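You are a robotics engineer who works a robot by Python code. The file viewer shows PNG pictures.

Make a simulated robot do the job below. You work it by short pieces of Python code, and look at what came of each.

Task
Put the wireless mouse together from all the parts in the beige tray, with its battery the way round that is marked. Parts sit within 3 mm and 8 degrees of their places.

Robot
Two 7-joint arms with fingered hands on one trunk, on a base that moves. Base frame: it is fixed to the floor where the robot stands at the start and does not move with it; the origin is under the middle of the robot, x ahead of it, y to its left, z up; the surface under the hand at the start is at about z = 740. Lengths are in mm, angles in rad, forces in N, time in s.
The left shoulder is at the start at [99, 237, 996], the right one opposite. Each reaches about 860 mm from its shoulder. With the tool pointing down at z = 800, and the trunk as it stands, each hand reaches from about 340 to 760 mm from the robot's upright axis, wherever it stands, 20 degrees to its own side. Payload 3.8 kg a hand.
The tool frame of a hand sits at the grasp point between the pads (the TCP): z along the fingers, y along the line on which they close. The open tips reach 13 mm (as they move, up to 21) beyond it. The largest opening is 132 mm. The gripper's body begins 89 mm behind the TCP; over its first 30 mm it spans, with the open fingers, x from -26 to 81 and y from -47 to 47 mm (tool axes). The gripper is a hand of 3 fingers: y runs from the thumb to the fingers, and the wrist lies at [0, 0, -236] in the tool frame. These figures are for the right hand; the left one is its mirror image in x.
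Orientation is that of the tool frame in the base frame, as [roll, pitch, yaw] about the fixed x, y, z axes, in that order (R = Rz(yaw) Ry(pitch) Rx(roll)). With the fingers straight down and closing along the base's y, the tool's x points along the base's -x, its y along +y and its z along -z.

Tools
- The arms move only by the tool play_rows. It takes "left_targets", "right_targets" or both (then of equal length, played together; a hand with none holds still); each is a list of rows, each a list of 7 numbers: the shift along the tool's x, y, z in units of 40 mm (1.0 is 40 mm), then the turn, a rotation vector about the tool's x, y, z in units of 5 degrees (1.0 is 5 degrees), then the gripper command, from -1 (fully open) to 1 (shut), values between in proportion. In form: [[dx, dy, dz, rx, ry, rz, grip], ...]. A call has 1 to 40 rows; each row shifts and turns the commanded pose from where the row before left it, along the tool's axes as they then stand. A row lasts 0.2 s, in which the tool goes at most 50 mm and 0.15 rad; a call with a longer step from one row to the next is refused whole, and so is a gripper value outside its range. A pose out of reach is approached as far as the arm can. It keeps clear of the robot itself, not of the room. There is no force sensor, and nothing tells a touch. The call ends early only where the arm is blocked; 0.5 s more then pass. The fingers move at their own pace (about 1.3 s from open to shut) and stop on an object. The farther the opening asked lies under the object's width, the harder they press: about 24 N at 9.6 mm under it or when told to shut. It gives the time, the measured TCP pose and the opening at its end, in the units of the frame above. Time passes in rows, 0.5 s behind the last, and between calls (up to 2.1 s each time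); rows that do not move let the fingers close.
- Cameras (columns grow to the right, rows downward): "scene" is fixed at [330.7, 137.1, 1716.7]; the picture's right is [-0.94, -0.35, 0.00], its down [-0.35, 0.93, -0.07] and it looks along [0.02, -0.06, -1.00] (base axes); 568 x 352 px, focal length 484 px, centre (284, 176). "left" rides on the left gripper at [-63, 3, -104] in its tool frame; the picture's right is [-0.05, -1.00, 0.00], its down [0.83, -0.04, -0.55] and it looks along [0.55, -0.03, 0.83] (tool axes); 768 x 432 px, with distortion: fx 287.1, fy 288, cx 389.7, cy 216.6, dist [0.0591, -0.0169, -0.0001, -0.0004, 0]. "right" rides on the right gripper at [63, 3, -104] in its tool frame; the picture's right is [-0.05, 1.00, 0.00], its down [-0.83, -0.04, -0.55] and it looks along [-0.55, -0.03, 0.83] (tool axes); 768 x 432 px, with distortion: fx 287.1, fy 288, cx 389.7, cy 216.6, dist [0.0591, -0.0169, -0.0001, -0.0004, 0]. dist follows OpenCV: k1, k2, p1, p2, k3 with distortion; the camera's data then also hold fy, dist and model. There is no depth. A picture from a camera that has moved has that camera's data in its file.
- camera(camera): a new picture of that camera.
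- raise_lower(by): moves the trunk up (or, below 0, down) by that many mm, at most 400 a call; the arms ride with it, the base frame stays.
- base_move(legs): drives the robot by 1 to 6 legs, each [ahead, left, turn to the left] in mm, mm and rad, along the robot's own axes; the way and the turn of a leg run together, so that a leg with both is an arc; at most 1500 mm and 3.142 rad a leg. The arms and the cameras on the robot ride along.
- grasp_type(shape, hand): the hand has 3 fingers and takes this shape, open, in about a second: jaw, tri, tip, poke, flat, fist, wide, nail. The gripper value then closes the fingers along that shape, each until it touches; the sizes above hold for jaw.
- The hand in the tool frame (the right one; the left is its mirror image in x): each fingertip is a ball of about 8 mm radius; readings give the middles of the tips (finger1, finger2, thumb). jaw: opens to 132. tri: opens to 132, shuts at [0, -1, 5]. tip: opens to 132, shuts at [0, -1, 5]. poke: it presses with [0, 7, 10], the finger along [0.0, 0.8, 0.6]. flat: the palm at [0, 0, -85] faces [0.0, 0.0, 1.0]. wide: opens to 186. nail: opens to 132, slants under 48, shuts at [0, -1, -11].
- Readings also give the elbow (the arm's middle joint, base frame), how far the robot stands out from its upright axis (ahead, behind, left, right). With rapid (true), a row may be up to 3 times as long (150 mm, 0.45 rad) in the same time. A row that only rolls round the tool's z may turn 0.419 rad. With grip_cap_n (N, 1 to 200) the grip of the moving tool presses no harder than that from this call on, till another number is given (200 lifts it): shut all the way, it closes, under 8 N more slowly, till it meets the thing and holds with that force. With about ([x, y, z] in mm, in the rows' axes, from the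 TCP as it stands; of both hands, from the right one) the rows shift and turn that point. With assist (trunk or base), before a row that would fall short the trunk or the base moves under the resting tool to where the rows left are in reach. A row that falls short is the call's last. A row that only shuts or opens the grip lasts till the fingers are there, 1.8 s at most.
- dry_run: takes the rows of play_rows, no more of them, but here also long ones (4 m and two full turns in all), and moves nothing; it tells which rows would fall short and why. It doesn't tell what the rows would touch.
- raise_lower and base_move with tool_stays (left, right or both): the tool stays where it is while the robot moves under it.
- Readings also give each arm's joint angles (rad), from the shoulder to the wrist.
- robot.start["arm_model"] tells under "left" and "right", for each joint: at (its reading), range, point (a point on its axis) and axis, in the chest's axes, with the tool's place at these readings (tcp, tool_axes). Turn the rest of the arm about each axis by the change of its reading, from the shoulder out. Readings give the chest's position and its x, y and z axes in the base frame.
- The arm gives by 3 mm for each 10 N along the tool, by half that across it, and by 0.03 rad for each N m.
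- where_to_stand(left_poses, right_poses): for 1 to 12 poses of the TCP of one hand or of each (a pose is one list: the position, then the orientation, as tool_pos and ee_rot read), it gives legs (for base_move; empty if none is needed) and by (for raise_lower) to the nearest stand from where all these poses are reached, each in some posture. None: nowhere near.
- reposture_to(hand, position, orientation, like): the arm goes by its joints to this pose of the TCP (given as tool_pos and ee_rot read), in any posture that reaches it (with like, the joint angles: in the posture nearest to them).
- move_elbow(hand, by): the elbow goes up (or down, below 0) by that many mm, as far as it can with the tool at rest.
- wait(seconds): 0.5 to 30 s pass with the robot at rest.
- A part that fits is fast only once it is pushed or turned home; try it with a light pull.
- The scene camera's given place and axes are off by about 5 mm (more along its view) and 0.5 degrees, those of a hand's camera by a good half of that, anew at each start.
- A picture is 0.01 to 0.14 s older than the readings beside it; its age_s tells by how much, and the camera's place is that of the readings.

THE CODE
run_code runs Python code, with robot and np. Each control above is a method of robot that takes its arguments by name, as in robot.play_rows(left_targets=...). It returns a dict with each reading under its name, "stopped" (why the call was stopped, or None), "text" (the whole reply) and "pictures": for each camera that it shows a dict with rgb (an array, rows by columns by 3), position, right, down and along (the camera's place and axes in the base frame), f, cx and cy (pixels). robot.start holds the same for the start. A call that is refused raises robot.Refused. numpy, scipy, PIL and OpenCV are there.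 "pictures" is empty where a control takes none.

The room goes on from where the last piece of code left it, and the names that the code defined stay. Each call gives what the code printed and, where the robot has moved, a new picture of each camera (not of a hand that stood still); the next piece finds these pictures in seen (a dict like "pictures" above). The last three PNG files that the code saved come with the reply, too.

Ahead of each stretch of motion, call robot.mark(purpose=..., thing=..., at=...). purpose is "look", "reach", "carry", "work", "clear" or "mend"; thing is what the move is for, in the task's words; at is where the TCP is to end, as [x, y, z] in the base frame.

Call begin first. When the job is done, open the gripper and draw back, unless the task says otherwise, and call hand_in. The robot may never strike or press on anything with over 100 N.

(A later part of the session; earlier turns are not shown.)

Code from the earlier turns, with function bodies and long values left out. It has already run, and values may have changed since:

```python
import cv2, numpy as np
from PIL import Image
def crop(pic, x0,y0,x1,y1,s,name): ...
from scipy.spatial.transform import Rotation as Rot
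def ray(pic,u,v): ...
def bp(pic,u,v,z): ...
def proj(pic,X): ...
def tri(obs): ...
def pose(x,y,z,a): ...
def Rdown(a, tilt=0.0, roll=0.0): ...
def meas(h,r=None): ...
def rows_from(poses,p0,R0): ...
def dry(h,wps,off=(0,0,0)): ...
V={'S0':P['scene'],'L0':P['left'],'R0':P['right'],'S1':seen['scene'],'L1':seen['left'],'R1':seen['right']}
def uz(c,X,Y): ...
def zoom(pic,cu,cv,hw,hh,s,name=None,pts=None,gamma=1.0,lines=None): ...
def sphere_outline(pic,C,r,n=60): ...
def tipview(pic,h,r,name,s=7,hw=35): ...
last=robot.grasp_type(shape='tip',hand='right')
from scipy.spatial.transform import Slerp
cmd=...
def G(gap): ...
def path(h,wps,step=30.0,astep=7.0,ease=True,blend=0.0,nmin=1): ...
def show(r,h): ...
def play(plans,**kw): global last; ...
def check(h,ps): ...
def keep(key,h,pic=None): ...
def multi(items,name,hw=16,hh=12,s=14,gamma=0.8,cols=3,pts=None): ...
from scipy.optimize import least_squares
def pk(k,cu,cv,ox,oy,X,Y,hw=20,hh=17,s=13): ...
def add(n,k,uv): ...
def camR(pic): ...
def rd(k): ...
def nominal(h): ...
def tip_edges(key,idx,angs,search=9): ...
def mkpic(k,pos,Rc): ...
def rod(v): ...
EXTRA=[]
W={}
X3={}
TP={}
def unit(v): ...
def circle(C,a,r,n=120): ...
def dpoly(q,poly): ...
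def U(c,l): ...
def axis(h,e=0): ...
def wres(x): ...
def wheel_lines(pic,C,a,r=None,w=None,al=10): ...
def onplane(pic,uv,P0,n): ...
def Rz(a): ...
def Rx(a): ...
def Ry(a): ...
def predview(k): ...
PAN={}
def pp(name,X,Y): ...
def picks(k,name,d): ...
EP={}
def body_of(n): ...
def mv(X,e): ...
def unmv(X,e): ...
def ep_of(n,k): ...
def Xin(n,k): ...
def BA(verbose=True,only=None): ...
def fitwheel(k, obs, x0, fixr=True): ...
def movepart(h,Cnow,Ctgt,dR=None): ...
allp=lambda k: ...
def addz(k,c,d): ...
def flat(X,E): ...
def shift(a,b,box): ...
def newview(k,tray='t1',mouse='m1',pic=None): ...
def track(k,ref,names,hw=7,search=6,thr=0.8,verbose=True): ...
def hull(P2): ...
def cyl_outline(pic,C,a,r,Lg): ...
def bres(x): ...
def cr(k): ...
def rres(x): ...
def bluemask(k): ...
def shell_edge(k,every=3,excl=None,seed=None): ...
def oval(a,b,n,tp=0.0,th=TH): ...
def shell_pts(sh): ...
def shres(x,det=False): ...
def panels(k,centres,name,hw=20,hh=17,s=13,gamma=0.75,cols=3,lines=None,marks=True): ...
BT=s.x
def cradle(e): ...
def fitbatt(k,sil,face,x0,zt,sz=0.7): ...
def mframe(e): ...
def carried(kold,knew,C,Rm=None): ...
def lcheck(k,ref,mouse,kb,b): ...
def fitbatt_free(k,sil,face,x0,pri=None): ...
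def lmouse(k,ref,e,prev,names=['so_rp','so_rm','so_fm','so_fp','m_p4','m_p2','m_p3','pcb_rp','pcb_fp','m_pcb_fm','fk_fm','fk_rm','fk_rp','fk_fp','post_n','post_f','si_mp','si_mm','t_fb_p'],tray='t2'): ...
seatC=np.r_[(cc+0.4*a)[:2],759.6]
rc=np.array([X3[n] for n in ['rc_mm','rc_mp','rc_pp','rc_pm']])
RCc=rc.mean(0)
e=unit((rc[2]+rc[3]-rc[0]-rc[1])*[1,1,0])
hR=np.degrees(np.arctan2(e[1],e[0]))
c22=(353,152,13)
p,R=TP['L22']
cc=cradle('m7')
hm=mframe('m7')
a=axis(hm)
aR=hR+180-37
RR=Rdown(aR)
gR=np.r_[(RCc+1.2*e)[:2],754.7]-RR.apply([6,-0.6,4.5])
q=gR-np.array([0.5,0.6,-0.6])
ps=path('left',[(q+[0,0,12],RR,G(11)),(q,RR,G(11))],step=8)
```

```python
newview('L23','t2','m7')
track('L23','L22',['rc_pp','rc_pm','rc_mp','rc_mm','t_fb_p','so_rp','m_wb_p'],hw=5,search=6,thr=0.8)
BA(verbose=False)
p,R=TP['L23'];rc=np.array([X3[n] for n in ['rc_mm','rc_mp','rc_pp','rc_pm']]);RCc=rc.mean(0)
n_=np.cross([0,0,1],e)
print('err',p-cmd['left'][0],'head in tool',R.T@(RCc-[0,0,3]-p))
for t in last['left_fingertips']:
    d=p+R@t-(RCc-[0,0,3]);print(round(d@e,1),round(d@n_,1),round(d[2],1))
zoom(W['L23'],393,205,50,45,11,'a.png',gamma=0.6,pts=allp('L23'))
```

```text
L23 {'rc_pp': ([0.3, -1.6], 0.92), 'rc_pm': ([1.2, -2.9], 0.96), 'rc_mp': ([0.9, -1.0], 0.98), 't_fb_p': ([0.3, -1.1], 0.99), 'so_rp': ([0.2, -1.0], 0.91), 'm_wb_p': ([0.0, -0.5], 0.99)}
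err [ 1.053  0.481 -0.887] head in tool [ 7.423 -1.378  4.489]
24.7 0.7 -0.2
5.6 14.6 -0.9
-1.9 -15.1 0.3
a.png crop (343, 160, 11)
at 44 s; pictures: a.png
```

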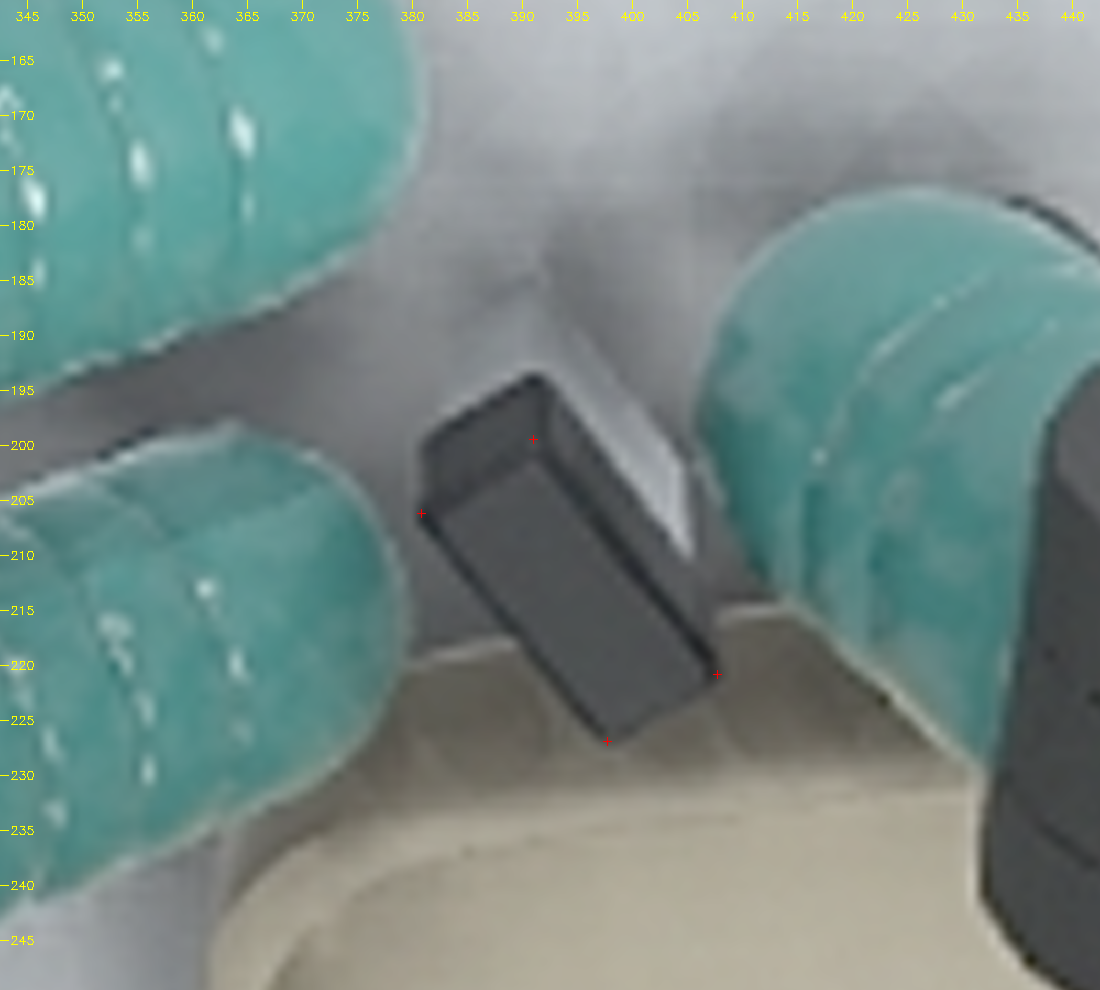

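```python
p0,R0,g=cmd['left']
r=play({'left':[(p0,R0,1.0)]},grip_cap_n=7)
r=robot.camera(camera='left');newview('L24','t2','m7',pic=r['pictures']['left'])
zoom(W['L24'],393,205,50,45,11,'a.png',gamma=0.6,pts=allp('L24'))
```

```text
left t 45.0 stopped None pos [435.4 278.1 759.1] cmd [433.8  278.01 759.8 ] d [ 1.6  0.1 -0.7] rot err(deg, base) [ 0.01 -0.12 -0.37]
  gap 1.0 tips [[-11.9, 3.8, 3.9], [12.7, 9.2, 5.4], [0.4, -7.0, 3.6]] q [1.751, 1.108, -1.054, 1.815, -1.644, 1.637, -0.668]
a.png crop (343, 160, 11)
at 45 s; pictures: scene, left, a.png
```

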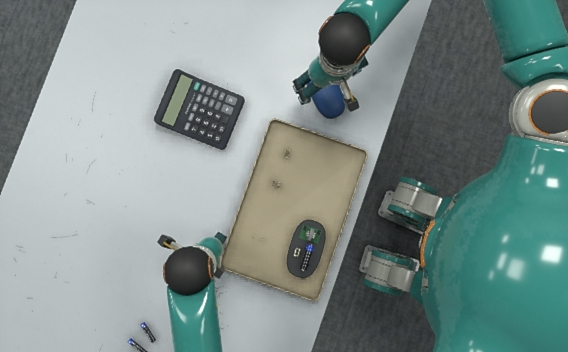

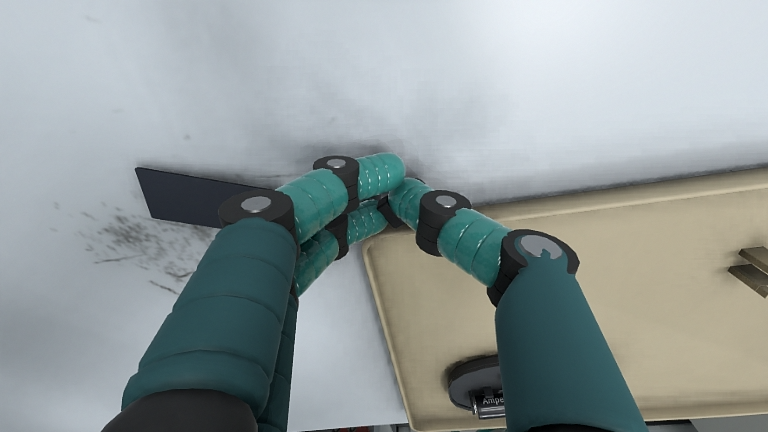

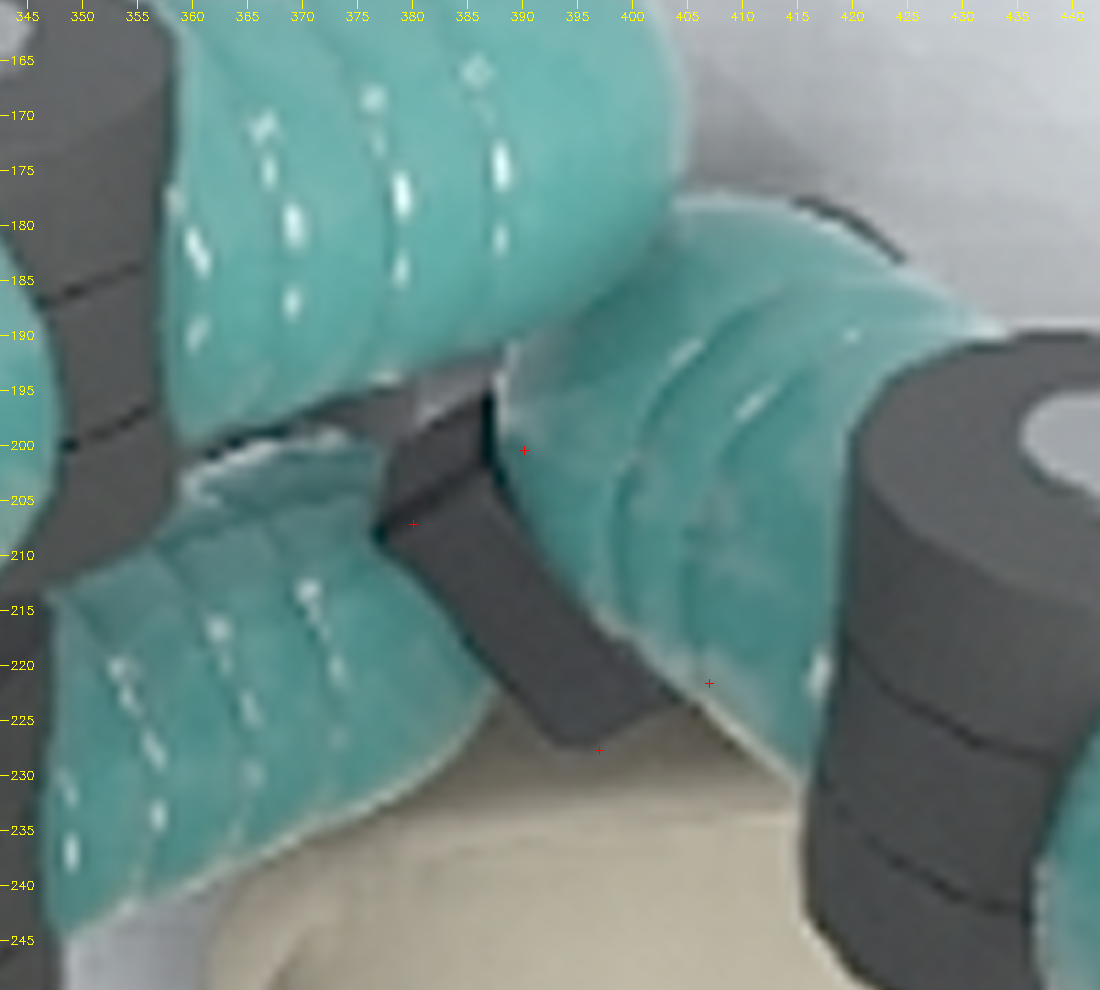

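```python
p0,R0,g=cmd['left']
robot.mark(purpose='carry',thing='USB receiver',at=[285,219,776])
r=play({'left':[(p0+[0.2,0,4],R0,g),(p0+[0.5,0,12],R0,g),(p0+[0.5,0,21],R0,g),(p0+[0,0,30],R0,g)]})
```

```text
left t 46.3 stopped None pos [433.8 279.9 790.3] cmd [433.8  278.01 789.8 ] d [0.  1.9 0.5] rot err(deg, base) [-0.01 -0.23 -0.37]
  gap 1.0 tips [[-12.0, 4.2, 3.1], [12.7, 9.2, 5.4], [0.4, -7.0, 3.6]] q [1.794, 1.126, -1.025, 1.82, -1.595, 1.688, -0.667]
at 46 s; pictures: scene, left
```

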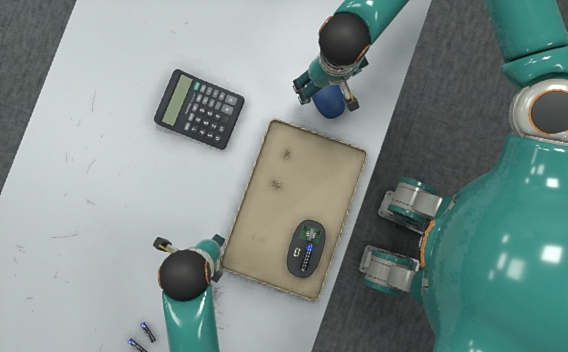

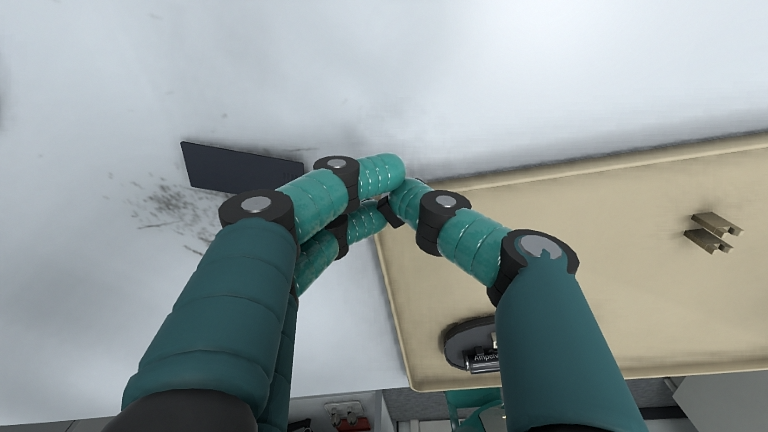

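```python
newview('L25','t2','m7')
Image.fromarray(np.hstack([zoom(W[k],390,207,25,28,16,gamma=0.5) for k in ['L24','L25']])).save('a.png')
```

```text
at 46 s; pictures: a.png
```

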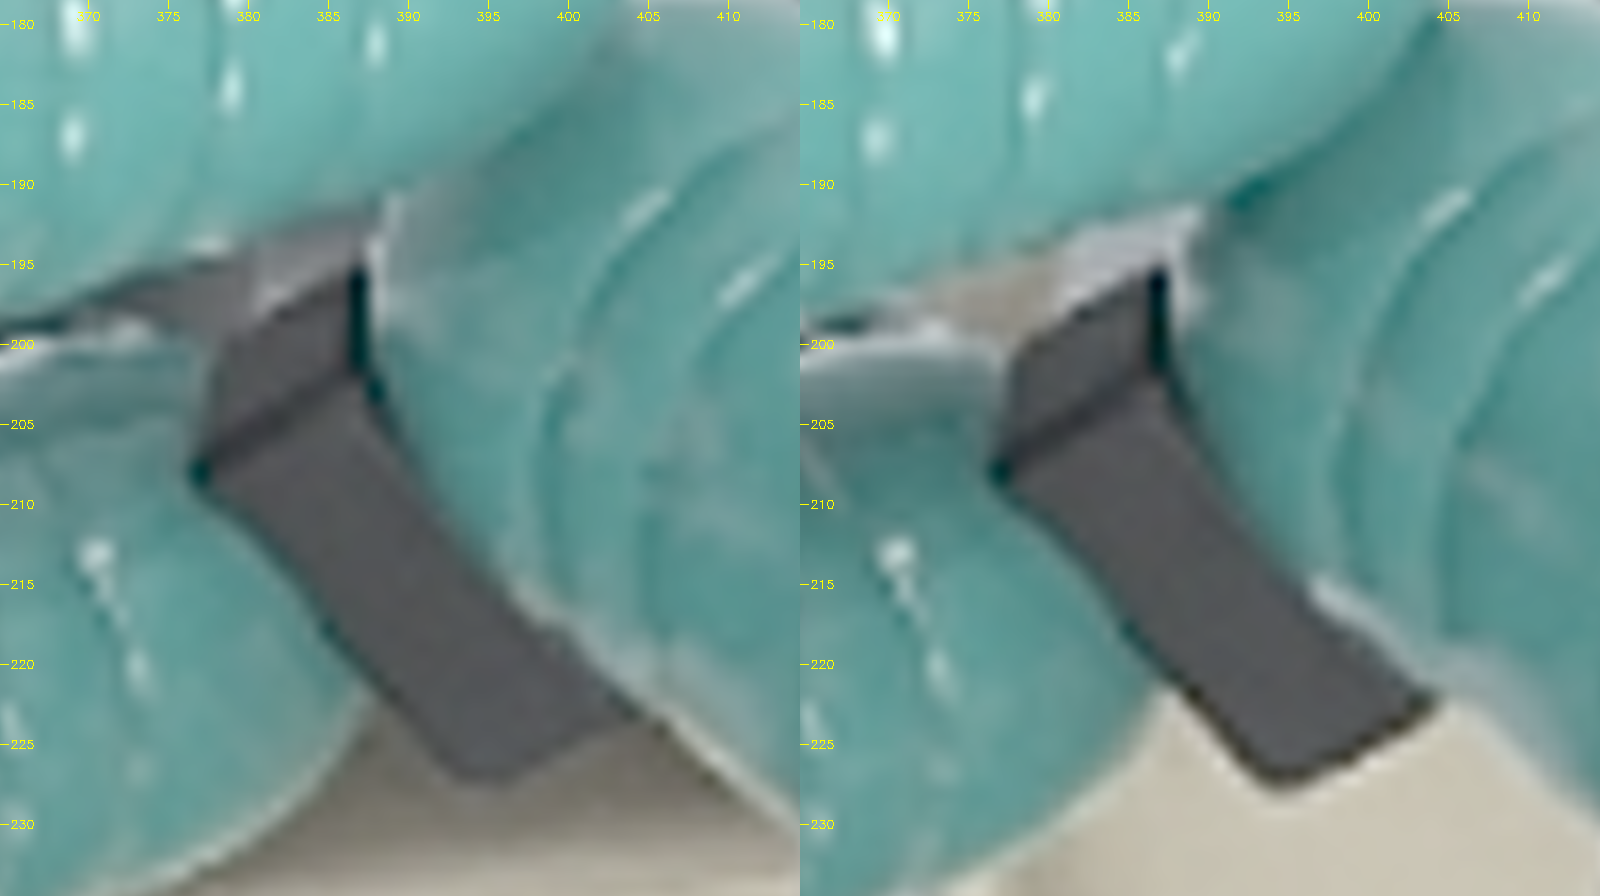

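```python
def rbox(dim=(13.1,5.5,5.9),pl=(12,4.5,17.7)):
    a,b,h=dim[0]/2,dim[1]/2,dim[2]
    return dict(pp=(a,b,0),pm=(a,-b,0),mm=(-a,-b,0),mp=(-a,b,0),bpp=(a,b,-h),bpm=(a,-b,-h),bmm=(-a,-b,-h),bmp=(-a,b,-h),
      qpp=(pl[0]/2,pl[1]/2,-h),qpm=(pl[0]/2,-pl[1]/2,-h),fpp=(pl[0]/2,pl[1]/2,-pl[2]),fpm=(pl[0]/2,-pl[1]/2,-pl[2]),fmm=(-pl[0]/2,-pl[1]/2,-pl[2]),fmp=(-pl[0]/2,pl[1]/2,-pl[2]))
RBX={k:np.array(v,float) for k,v in rbox().items()}
def rlines(pic,C,Rm):
    Pp={k:proj(pic,C+Rm@v)[0] for k,v in RBX.items()}
    return [np.array([Pp[k] for k in l]) for l in (['pp','pm','mm','mp','pp'],['pp','bpp','bpm','pm'],['bpm','bmm','mm'])]+[(np.array([Pp[k] for k in l]),(0,255,0)) for l in (['qpp','fpp','fpm','qpm'],['fpm','fmm','fmp','fpp'])]
def fitrec(k,pts,zt,Rprior,stilt=3.0):
    p,R=TP[k]
    def f(x):
        C=p+R@x[:3];Rm=rod(np.radians(x[3:]))@Rprior
        return np.r_[np.concatenate([(proj(W[k],C+Rm@RBX[n])[0]-q)/0.35 for n,q in pts.items()]),(x[2]-zt)/0.4,x[3:5]/stilt,x[5]/10]
    s=least_squares(f,[7,0,zt,0,0,0]);Rm=rod(np.radians(s.x[3:]))@Rprior;C=p+R@s.x[:3]
    print(k,'top in tool',s.x[:3].round(2),'tilt',s.x[3:].round(1),'sd',np.sqrt(np.diag(np.linalg.inv(s.jac.T@s.jac))).round(1),'res',s.fun.round(1))
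    return C,Rm
c23=(343,160,11)
R0m=Rz(hR).as_matrix()
pts23={n:np.array(uz(c23,*q)) for n,q in dict(pp=(419,517),pm=(530,450),mm=(720,675),mp=(608,747),bpp=(420,445),bpm=(537,369)).items()}
C23,Rm23=fitrec('L23',pts23,1.5,R0m)
c25=(365,179,16)
pts25={n:np.array(uz(c25,q[0]-800,q[1])) for n,q in dict(pp=(988,474),pm=(1150,366),mm=(1446,700),mp=(1277,800),bpp=(1008,362),bpm=(1162,260)).items()}
p,R=TP['L25'];Rp=R@TP['L23'][1].T@Rm23
C25,Rm25=fitrec('L25',pts25,1.5,Rp,2.0)
print('foot in tool',R.T@(C25+Rm25@[0,0,-17.7]-p),'before',TP['L23'][1].T@(C23+Rm23@[0,0,-17.7]-TP['L23'][0]))
Image.fromarray(np.hstack([zoom(W[k],390,205,25,28,16,gamma=0.5,lines=rlines(W[k],C,Rm)) for k,C,Rm in [('L23',C23,Rm23),('L25',C25,Rm25)]])).save('a.png')
def socket(e): return mv(np.mean([X3[n] for n in ['so_rp','so_fp','so_fm','so_rm']],0),EP[e])
print(socket('m7'),mframe('m7'))
```

```text
L23 top in tool [ 7.54 -1.39  1.37] tilt [-0.3  0.5  1.2] sd [0.2 0.1 0.4 1.2 1.2 0.7] res [-0.3  0.3  0.5 -0.7 -0.1  0.7  0.  -1.3  0.8 -0.5 -1.1  1.4 -0.3 -0.1
  0.2  0.1]
L25 top in tool [8.22 0.25 1.29] tilt [-1.4  0.8  1.7] sd [0.2 0.1 0.4 1.1 1.1 0.7] res [ 0.6 -0.3  0.3  0.2 -1.3 -0.1  0.7 -0.9 -0.2  0.5 -0.1  0.4 -0.5 -0.7
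  0.4  0.2]
foot in tool [ 8.555 -0.37  18.975] before [ 7.731 -1.521 19.064]
[280.153 214.851 760.483] 273.40691059371295
at 46 s; pictures: a.png
```

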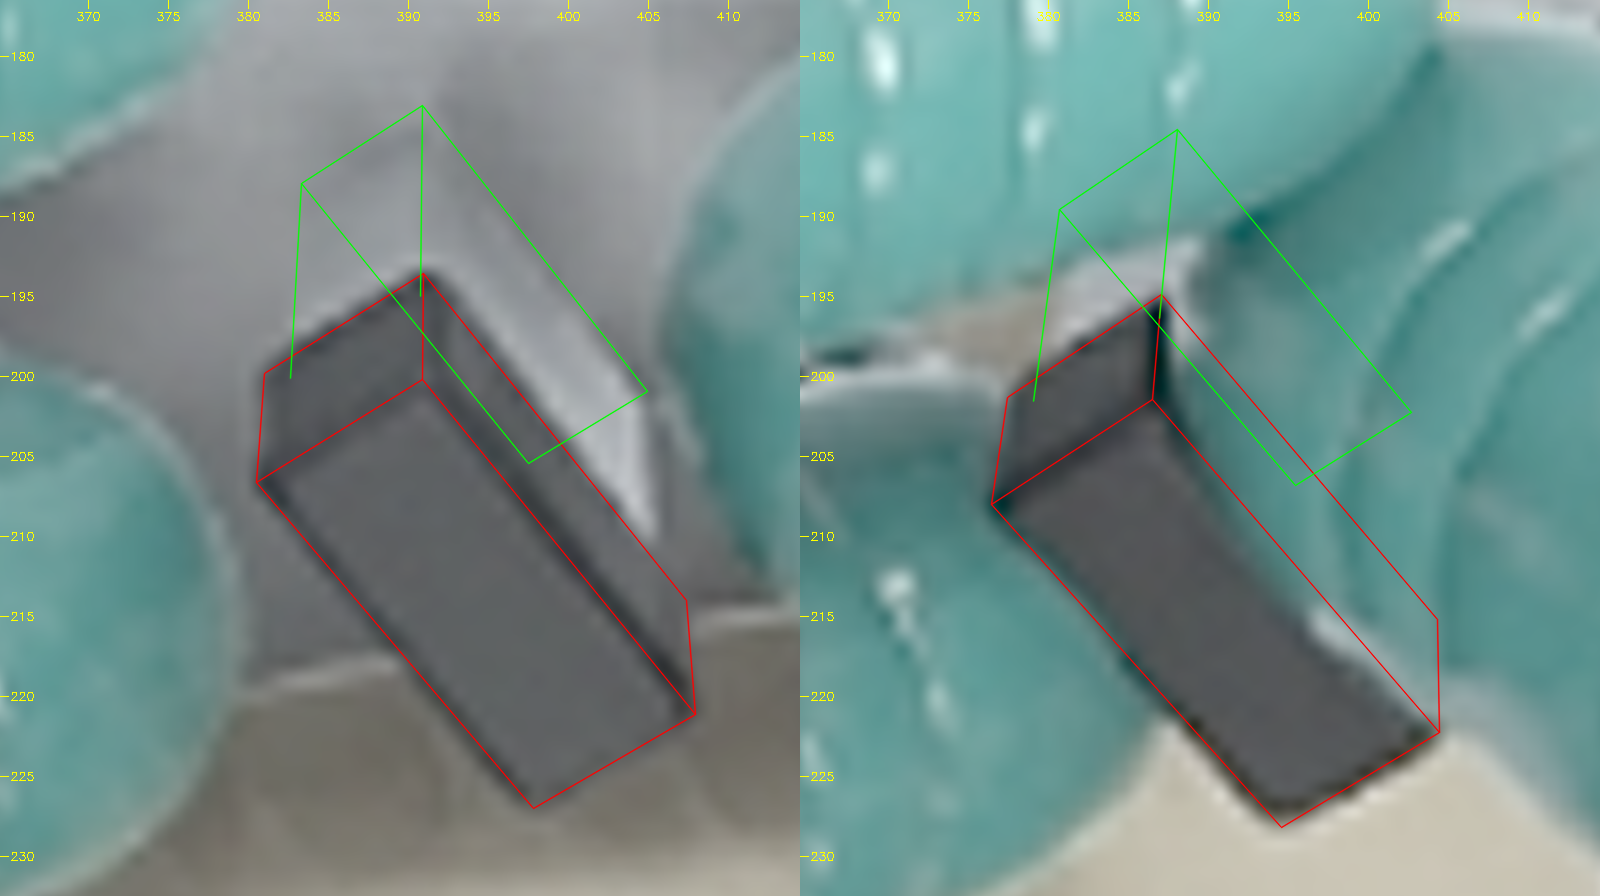

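```python
p,R=TP['L25']
footT=np.array([8.45,-0.55,19.0]);RecT=R.T@rod(np.radians([-0.4,0.2,0]))@Rm25   # receiver axes in the tool
so=socket('m7');hm=mframe('m7')
Rwant=Rot.from_matrix(Rz(hm-180).as_matrix()@RecT.T)
rerr=Rot.from_matrix(R)*cmd['left'][1].inv()
RS=Rwant;print(np.degrees(RS.as_euler('xyz')))
tgt=so+[0,0,8.5]-RS.apply(footT)-np.array([0.3,0.6,-0.8])
p0,R0,g=cmd['left']
mid=Slerp([0,1],Rot.concatenate([R0,RS]))
ps=path('left',[(p0+[-15,-6,12],mid(0.1),None),(tgt+[22,9,12],mid(0.9),None),(tgt,RS,None)],step=24,astep=7)
print(len(ps),tgt,check('left',ps+[(tgt-[0,0,16],RS,g)]))
robot.mark(purpose='carry',thing='USB receiver',at=(tgt-[0,0,14]).round(1).tolist())
r=play({'left':ps})
```

```text
[ 177.559    1.195 -126.872]
11 [284.892 220.536 788.962] every row is in reach
left fingertips at the last pose, as now bent (base frame): [[290.0, 233.0, 770.0], [272.0, 217.0, 768.0], [292.0, 217.0, 769.0]]
left t 49.1 stopped None pos [284.8 221.6 787.6] cmd [284.89 220.54 788.96] d [-0.1  1.1 -1.4] rot err(deg, base) [ 0.1  -0.07 -0.21]
  gap 0.2 tips [[-12.0, 4.2, 3.1], [12.7, 9.2, 5.4], [0.1, -7.6, 4.0]] q [1.836, 1.054, -1.063, 2.302, -1.515, 1.726, 1.016]
at 49 s; pictures: scene, left
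```

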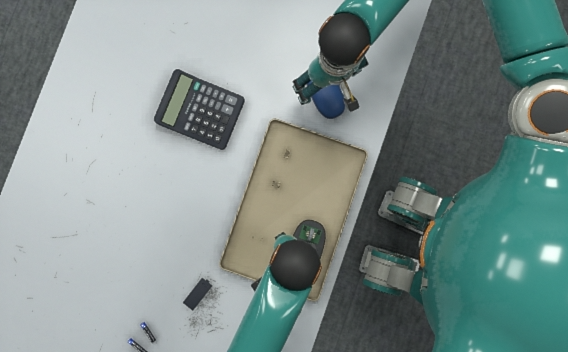

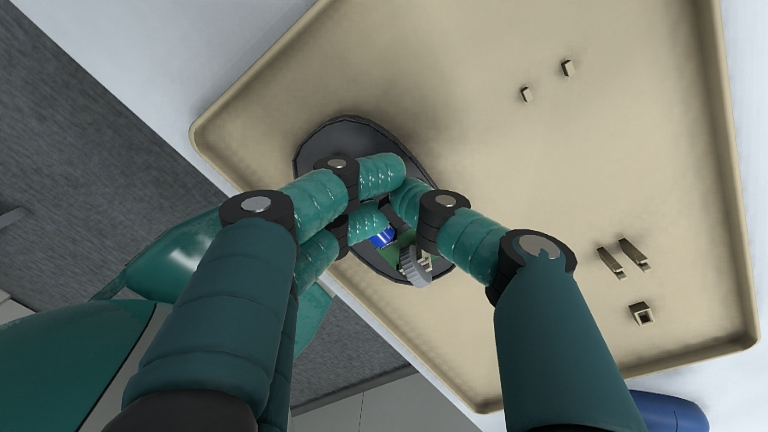

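```python
newview('L26','t2','m7');V['S26']=seen['scene']
p,R=TP['L26'];C=p+R@TP['L25'][1].T@(C25-TP['L25'][0]);Rm=R@TP['L25'][1].T@Rm25
zoom(W['L26'],400,240,60,55,11,'a.png',gamma=0.5,pts=allp('L26'),lines=rlines(W['L26'],C,Rm))
zoom(W['L26'],365,155,80,50,9,'b.png',gamma=0.5,pts=allp('L26'))
panels('L26',['post_n','post_f','t_fb_p','si_mp'],'c.png',hw=24,hh=20,s=12,gamma=0.6,cols=2)
print(shift(V['S22'],V['S26'],(330,135,375,175)),shift(V['S22'],V['S26'],(300,215,330,238)))
```

```text
a.png crop (340, 185, 11)
b.png crop (285, 105, 9)
(0.999, array([-0.01 , -0.005], dtype=float32)) (0.996, array([0.036, 0.064], dtype=float32))
at 49 s; pictures: a.png, b.png, c.png
```

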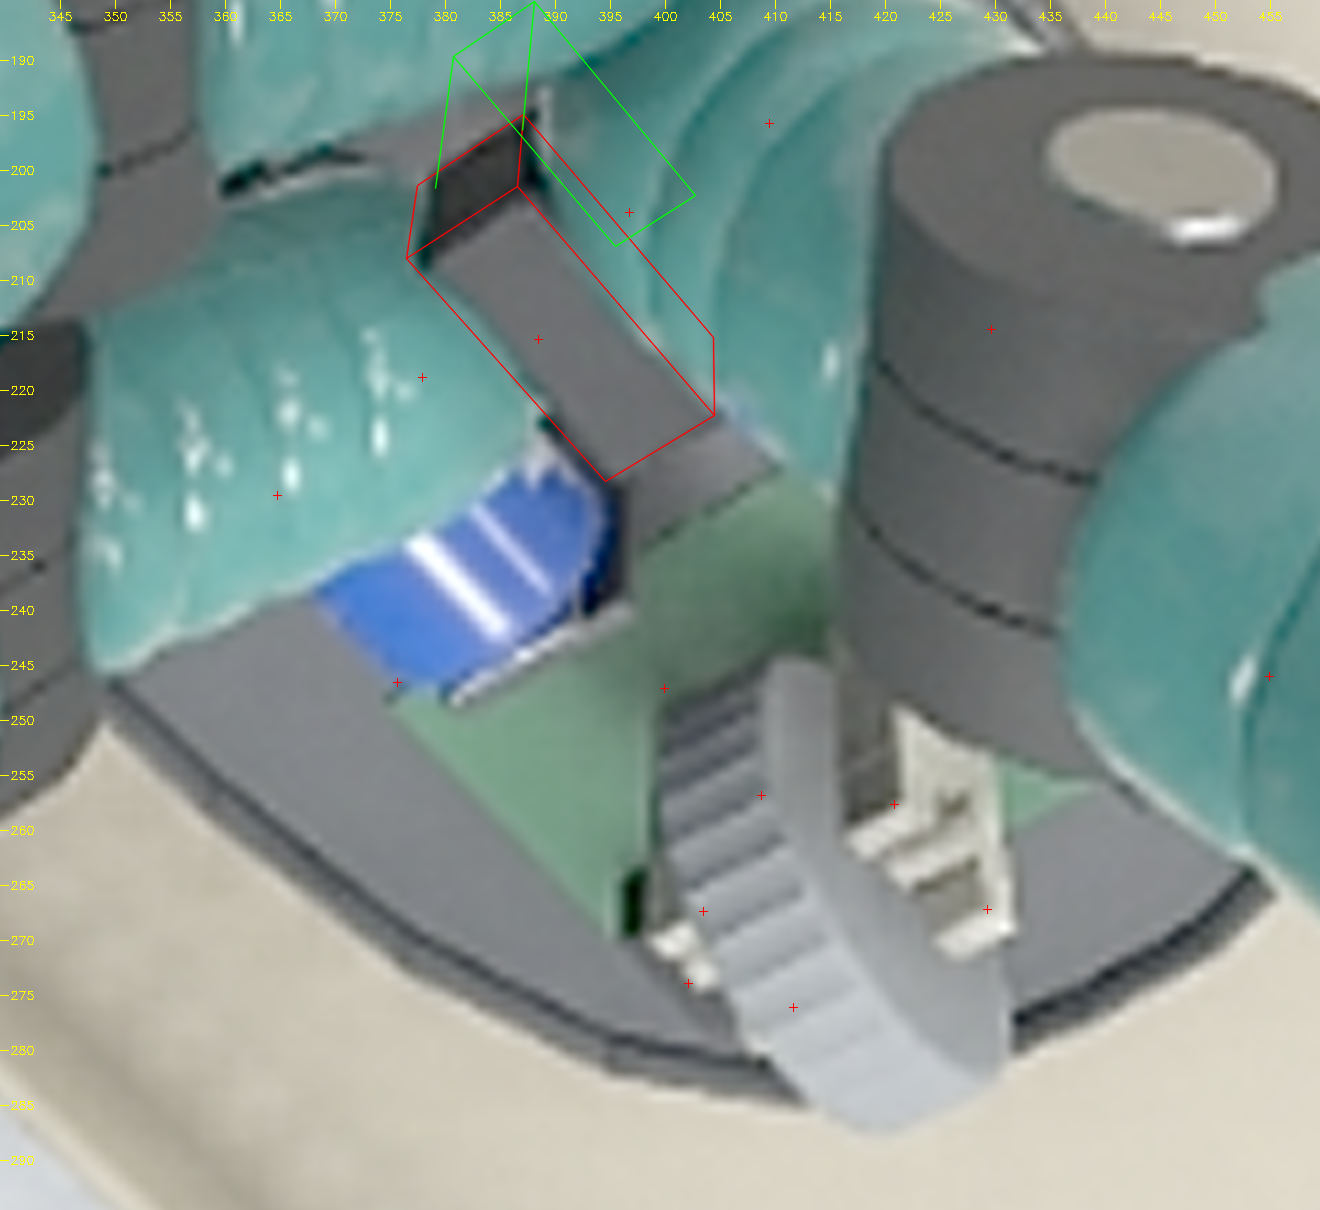

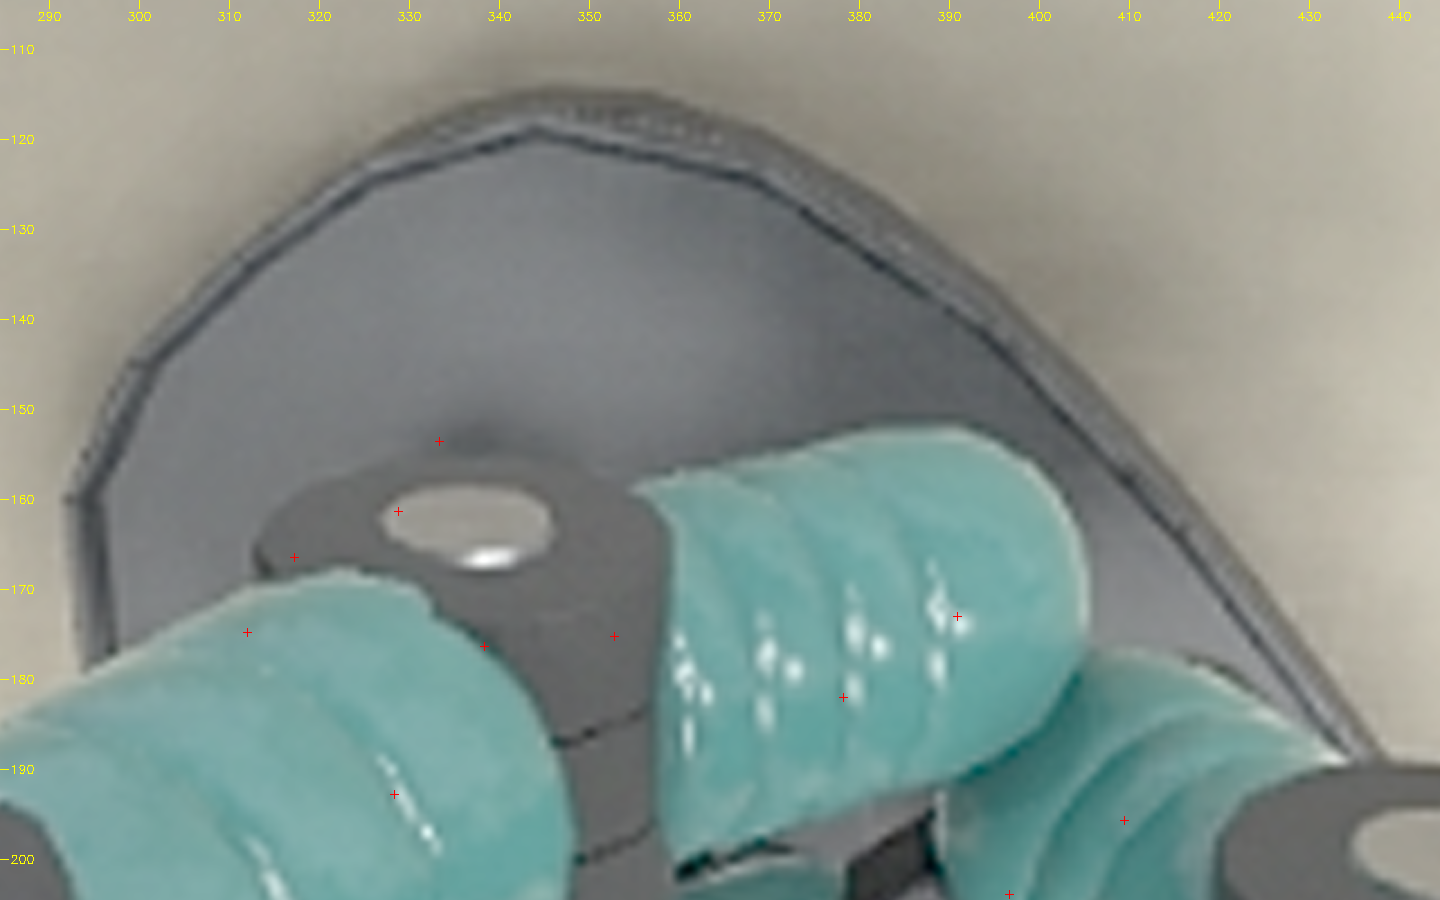

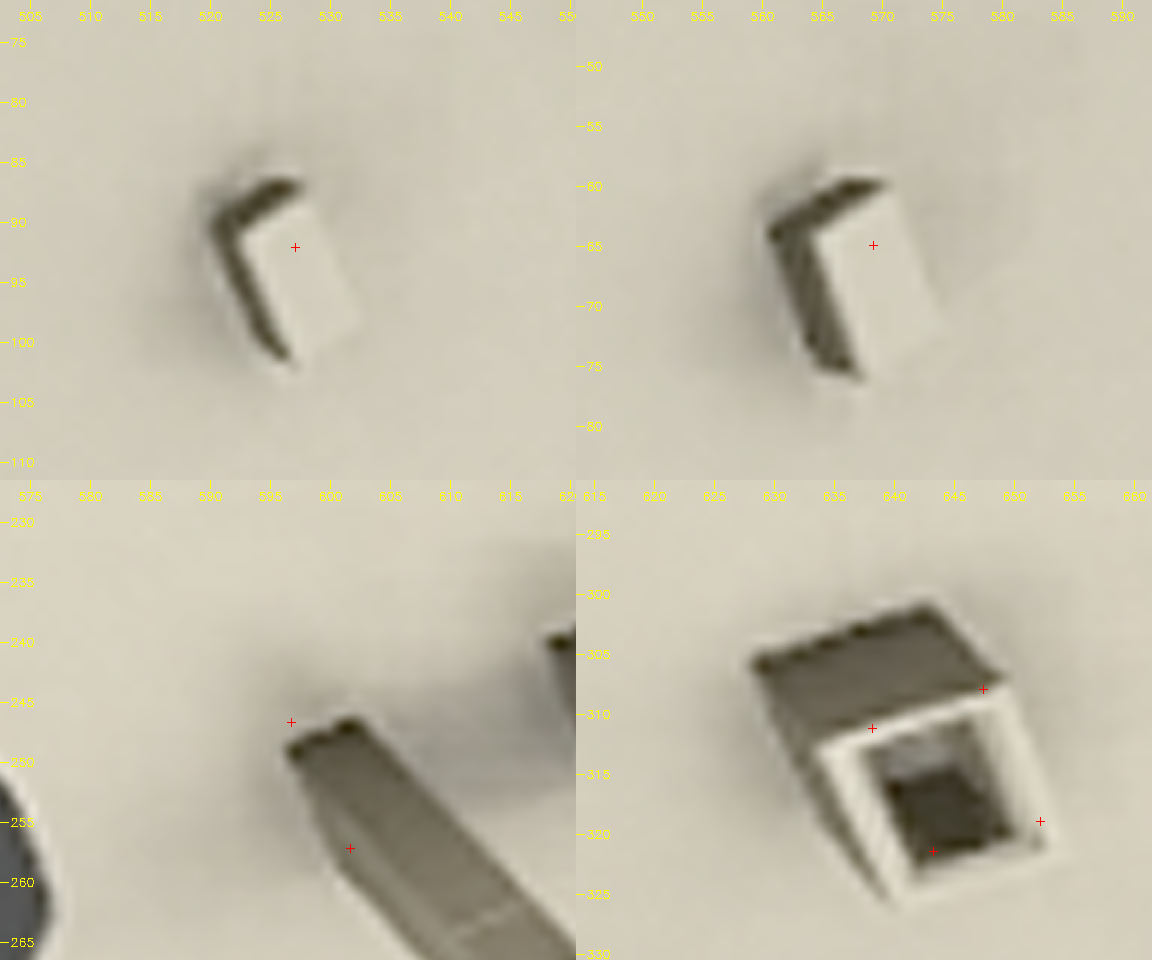

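```python
ca=(262,68,9)
rv21={0:(108,375),1:(228,172),2:(410,90),3:(609,75),4:(803,92),5:(1008,183),6:(1177,385),7:(1270,680)}
for i,q in rv21.items():
    add(f'm_v{i}','L21',uz(ca,*q));X3[f'm_v{i}']=unmv(bp(W['L21'],*uz(ca,*q),X3['plus'][2]-0.1),EP['m7'])
addz('L14',(333,77,11),dict(m_v1=(322,140),m_v2=(535,66),m_v3=(740,62),m_v4=(935,86),m_v5=(1112,180),m_v6=(1240,385),m_v7=(1280,685),m_v0=(152,338)))
zoom(W['L26'],365,150,80,42,10,'a.png',gamma=0.5,pts=proj(W['L26'],np.array([Xin(f'm_v{i}','L26') for i in range(8)])))
zoom(W['L14'],395,112,65,36,11,'b.png',gamma=0.5,pts=proj(W['L14'],np.array([Xin(f'm_v{i}','L14') for i in range(8)])))
Image.fromarray(np.hstack([zoom(W[k],390,209,20,24,20,gamma=0.5) for k in ['L25','L26']])).save('c.png')
```

```text
a.png crop (285, 108, 10)
b.png crop (330, 76, 11)
at 49 s; pictures: a.png, b.png, c.png
```

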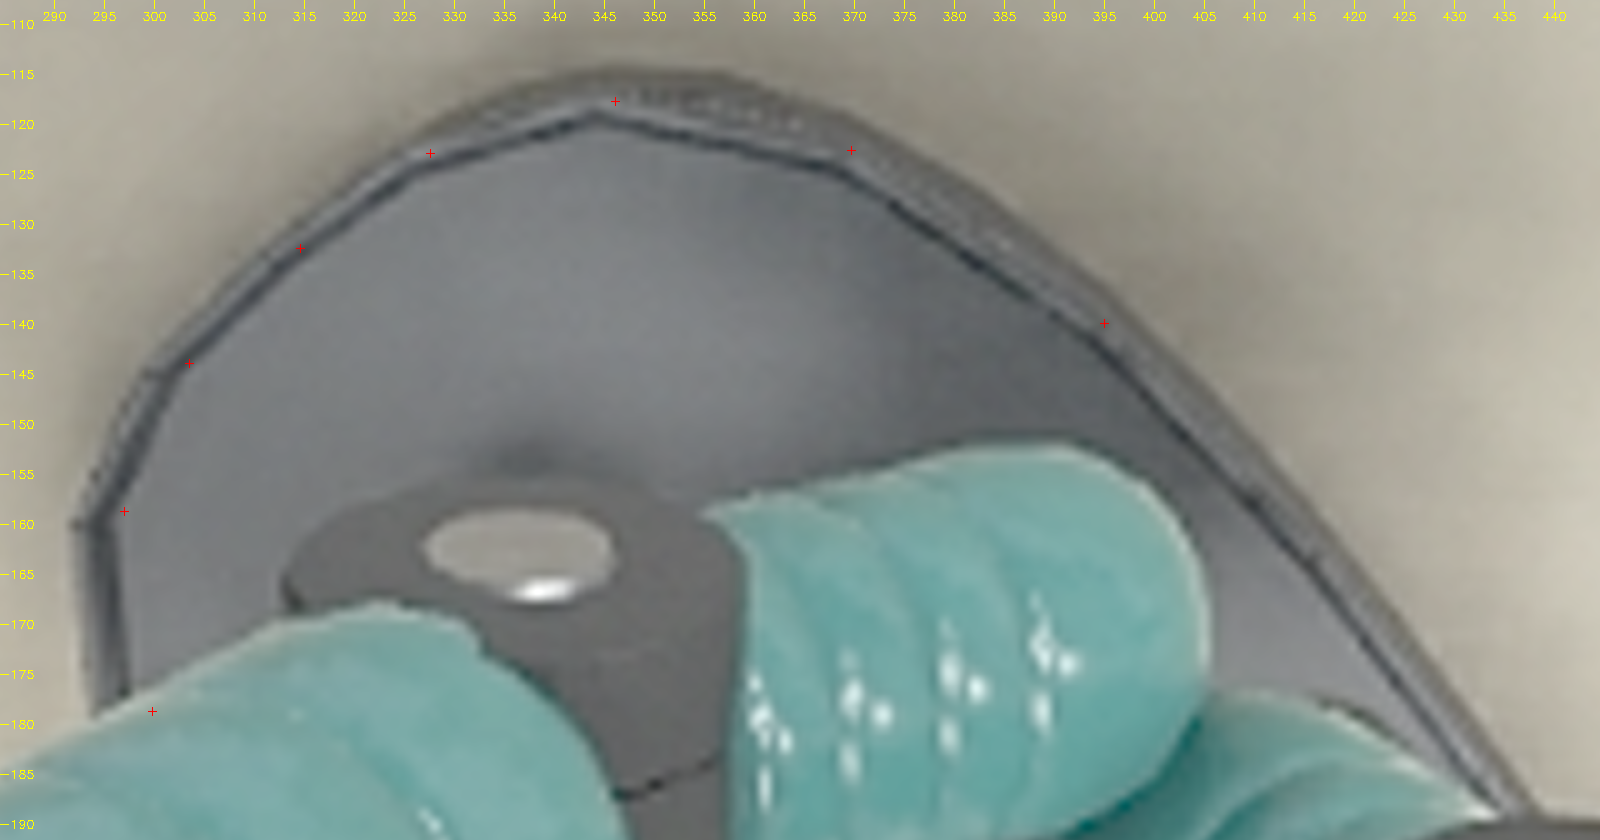

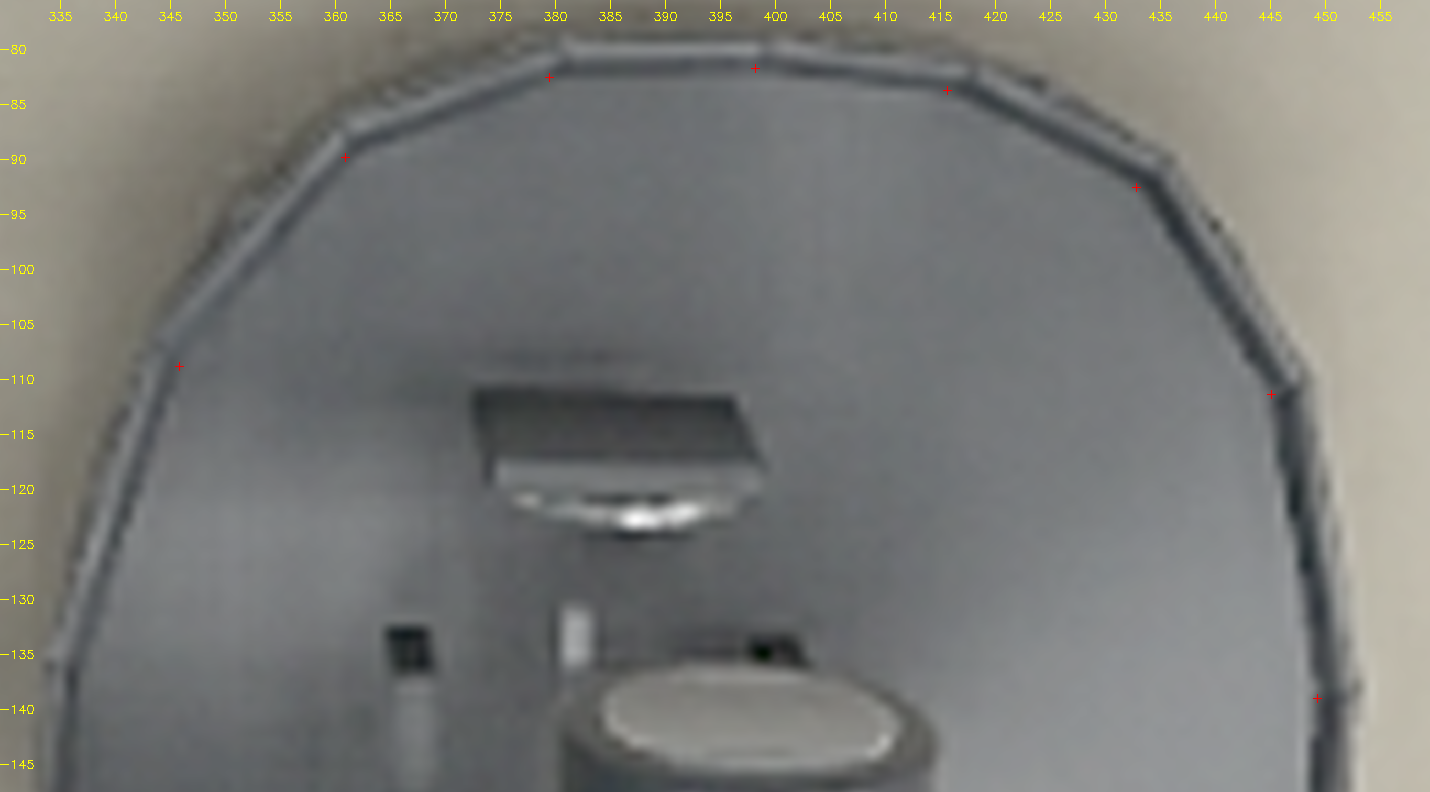

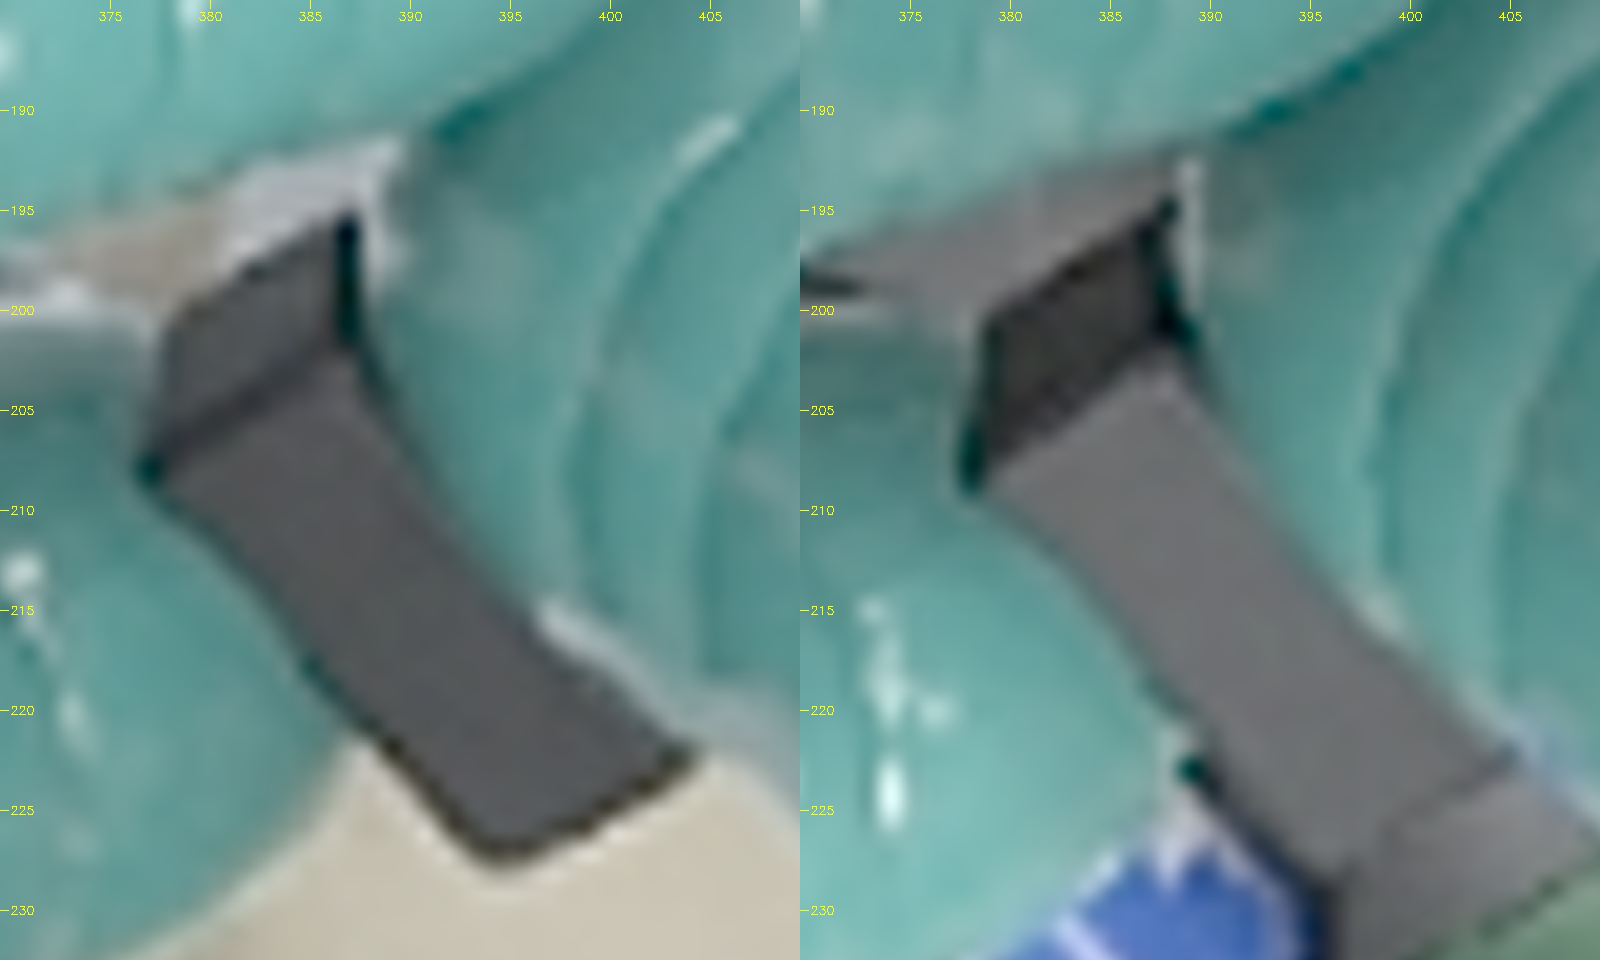

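```python
addz('L26',(285,108,10),dict(m_v1=(115,526),m_v2=(180,380),m_v4=(418,174),m_v5=(598,123),m_v6=(836,180),m_v7=(1088,346)))
addz('L26',(340,185,11),dict(fk_rp=(882,835),fk_fp=(973,936),fk_rm=(680,938)))
PAN['c.png']=[(int(np.round(proj(W['L26'],Xin(n,'L26'))[0][0]))-24,int(np.round(proj(W['L26'],Xin(n,'L26'))[0][1]))-20,12,576,480,2) for n in ['post_n','post_f','t_fb_p','si_mp']]
picks('L26','c.png',dict(post_n=(300,280),post_f=(880,282),t_fb_p=(283,748),t_fb_m=(338,868),si_mp=(858,752),si_pp=(975,716),si_mm=(915,876),si_pm=(1020,840)))
EXTRA.append(lambda X,E:[(X[f'm_v{i}'][2]-X['plus'][2]+0.1)/0.3 for i in range(8)])
BA()
footT=np.array([8.45,-1.0,19.0])
def rstate(k,e):
    p,R=TP[k];f=p+R@footT;so=socket(e);hm=mframe(e);A=R@RecT
    d=Rz(-(hm-270)).apply(f-so)
    print('foot',f,'socket',so,'offset (mouse axes)',d,'heading err',np.degrees(np.arctan2(A[1,0],A[0,0]))-(hm-180),'up',A[:,2],'arm err',p-cmd['left'][0]);return f-so
off=rstate('L26','m7')
```

```text
cost 456.4 n 926 it 3
right [-0.6  1.3 -1.6  1.7 -0.5  1.9] [0.3 0.3 0.5 1.8 1.5 1.1]
left [ 1.7  1.3 -0.2 -0.4 -1.   0.5] [0.3 0.3 0.5 1.1 1.2 1.2]
scene [ 0.6  0.6  6.  -3.7 -3.2  1. ] rtip 7.85
L20[-0.1 -0.4  1.  -1.4  0.  -0.5]; L21[-1.  -0.1 -0.2 -0.9 -0.8 -0.5]; L22[ 0.2 -0.2  0.3 -0.5 -1.   0.2]; L23[-0.5  0.4  0.3 -0.2 -0.5  0.8]; L26[ 0.6  0.4 -0.7 -1.   0.8  2.2]
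{'m1': array([-0.1,  0.8,  6.4]), 'm2': array([ -0.2,  -2.3, -10.7]), 'm3': array([ -0.3,  -2. , -10.4]), 'm4': array([ -0.3,  -2.1, -11.4]), 'm5': array([-0.4, -2.3, -7. ]), 'm6': array([  3. ,  -2.2, -19.5]), 'm7': array([-8.5, -1.7, 40.4]), 't1': array([-0.1,  1.2,  3.4]), 't2': array([0. , 1.6, 5.1])}
  big L0 si_pp [0.4 0.8]
  big L21 pcb_fp [-0.2 -0.9]
  big L20 t_fb_m [ 0.4 -1.3]
  big L14 rc_mm [-1.1  0.2]
  big L23 rc_pm [-0.3  1.1]
foot [280.729 215.483 767.663] socket [279.694 214.878 760.689] offset (mouse axes) [1.07  0.54  6.974] heading err -0.2280229162654024 up [-0.    -0.001  1.   ] arm err [ 0.515  1.482 -2.095]
at 49 s; pictures: none, as the robot has not moved
```

```python
p0,R0,g=cmd['left']
r=play({'left':[(p0+[-0.9,-0.2,-2.5],R0,g),(p0+[-0.9,-0.2,-5.5],R0,g)]})
```

```text
left t 49.7 stopped None pos [284.1 220.6 780.8] cmd [283.99 220.34 783.46] d [ 0.1  0.3 -2.7] rot err(deg, base) [ 0.1  -0.07 -0.21]
  gap 0.2 tips [[-12.0, 4.2, 3.1], [12.7, 9.2, 5.4], [0.1, -7.6, 4.0]] q [1.824, 1.051, -1.07, 2.306, -1.532, 1.721, 1.018]
at 50 s; pictures: scene, left
```

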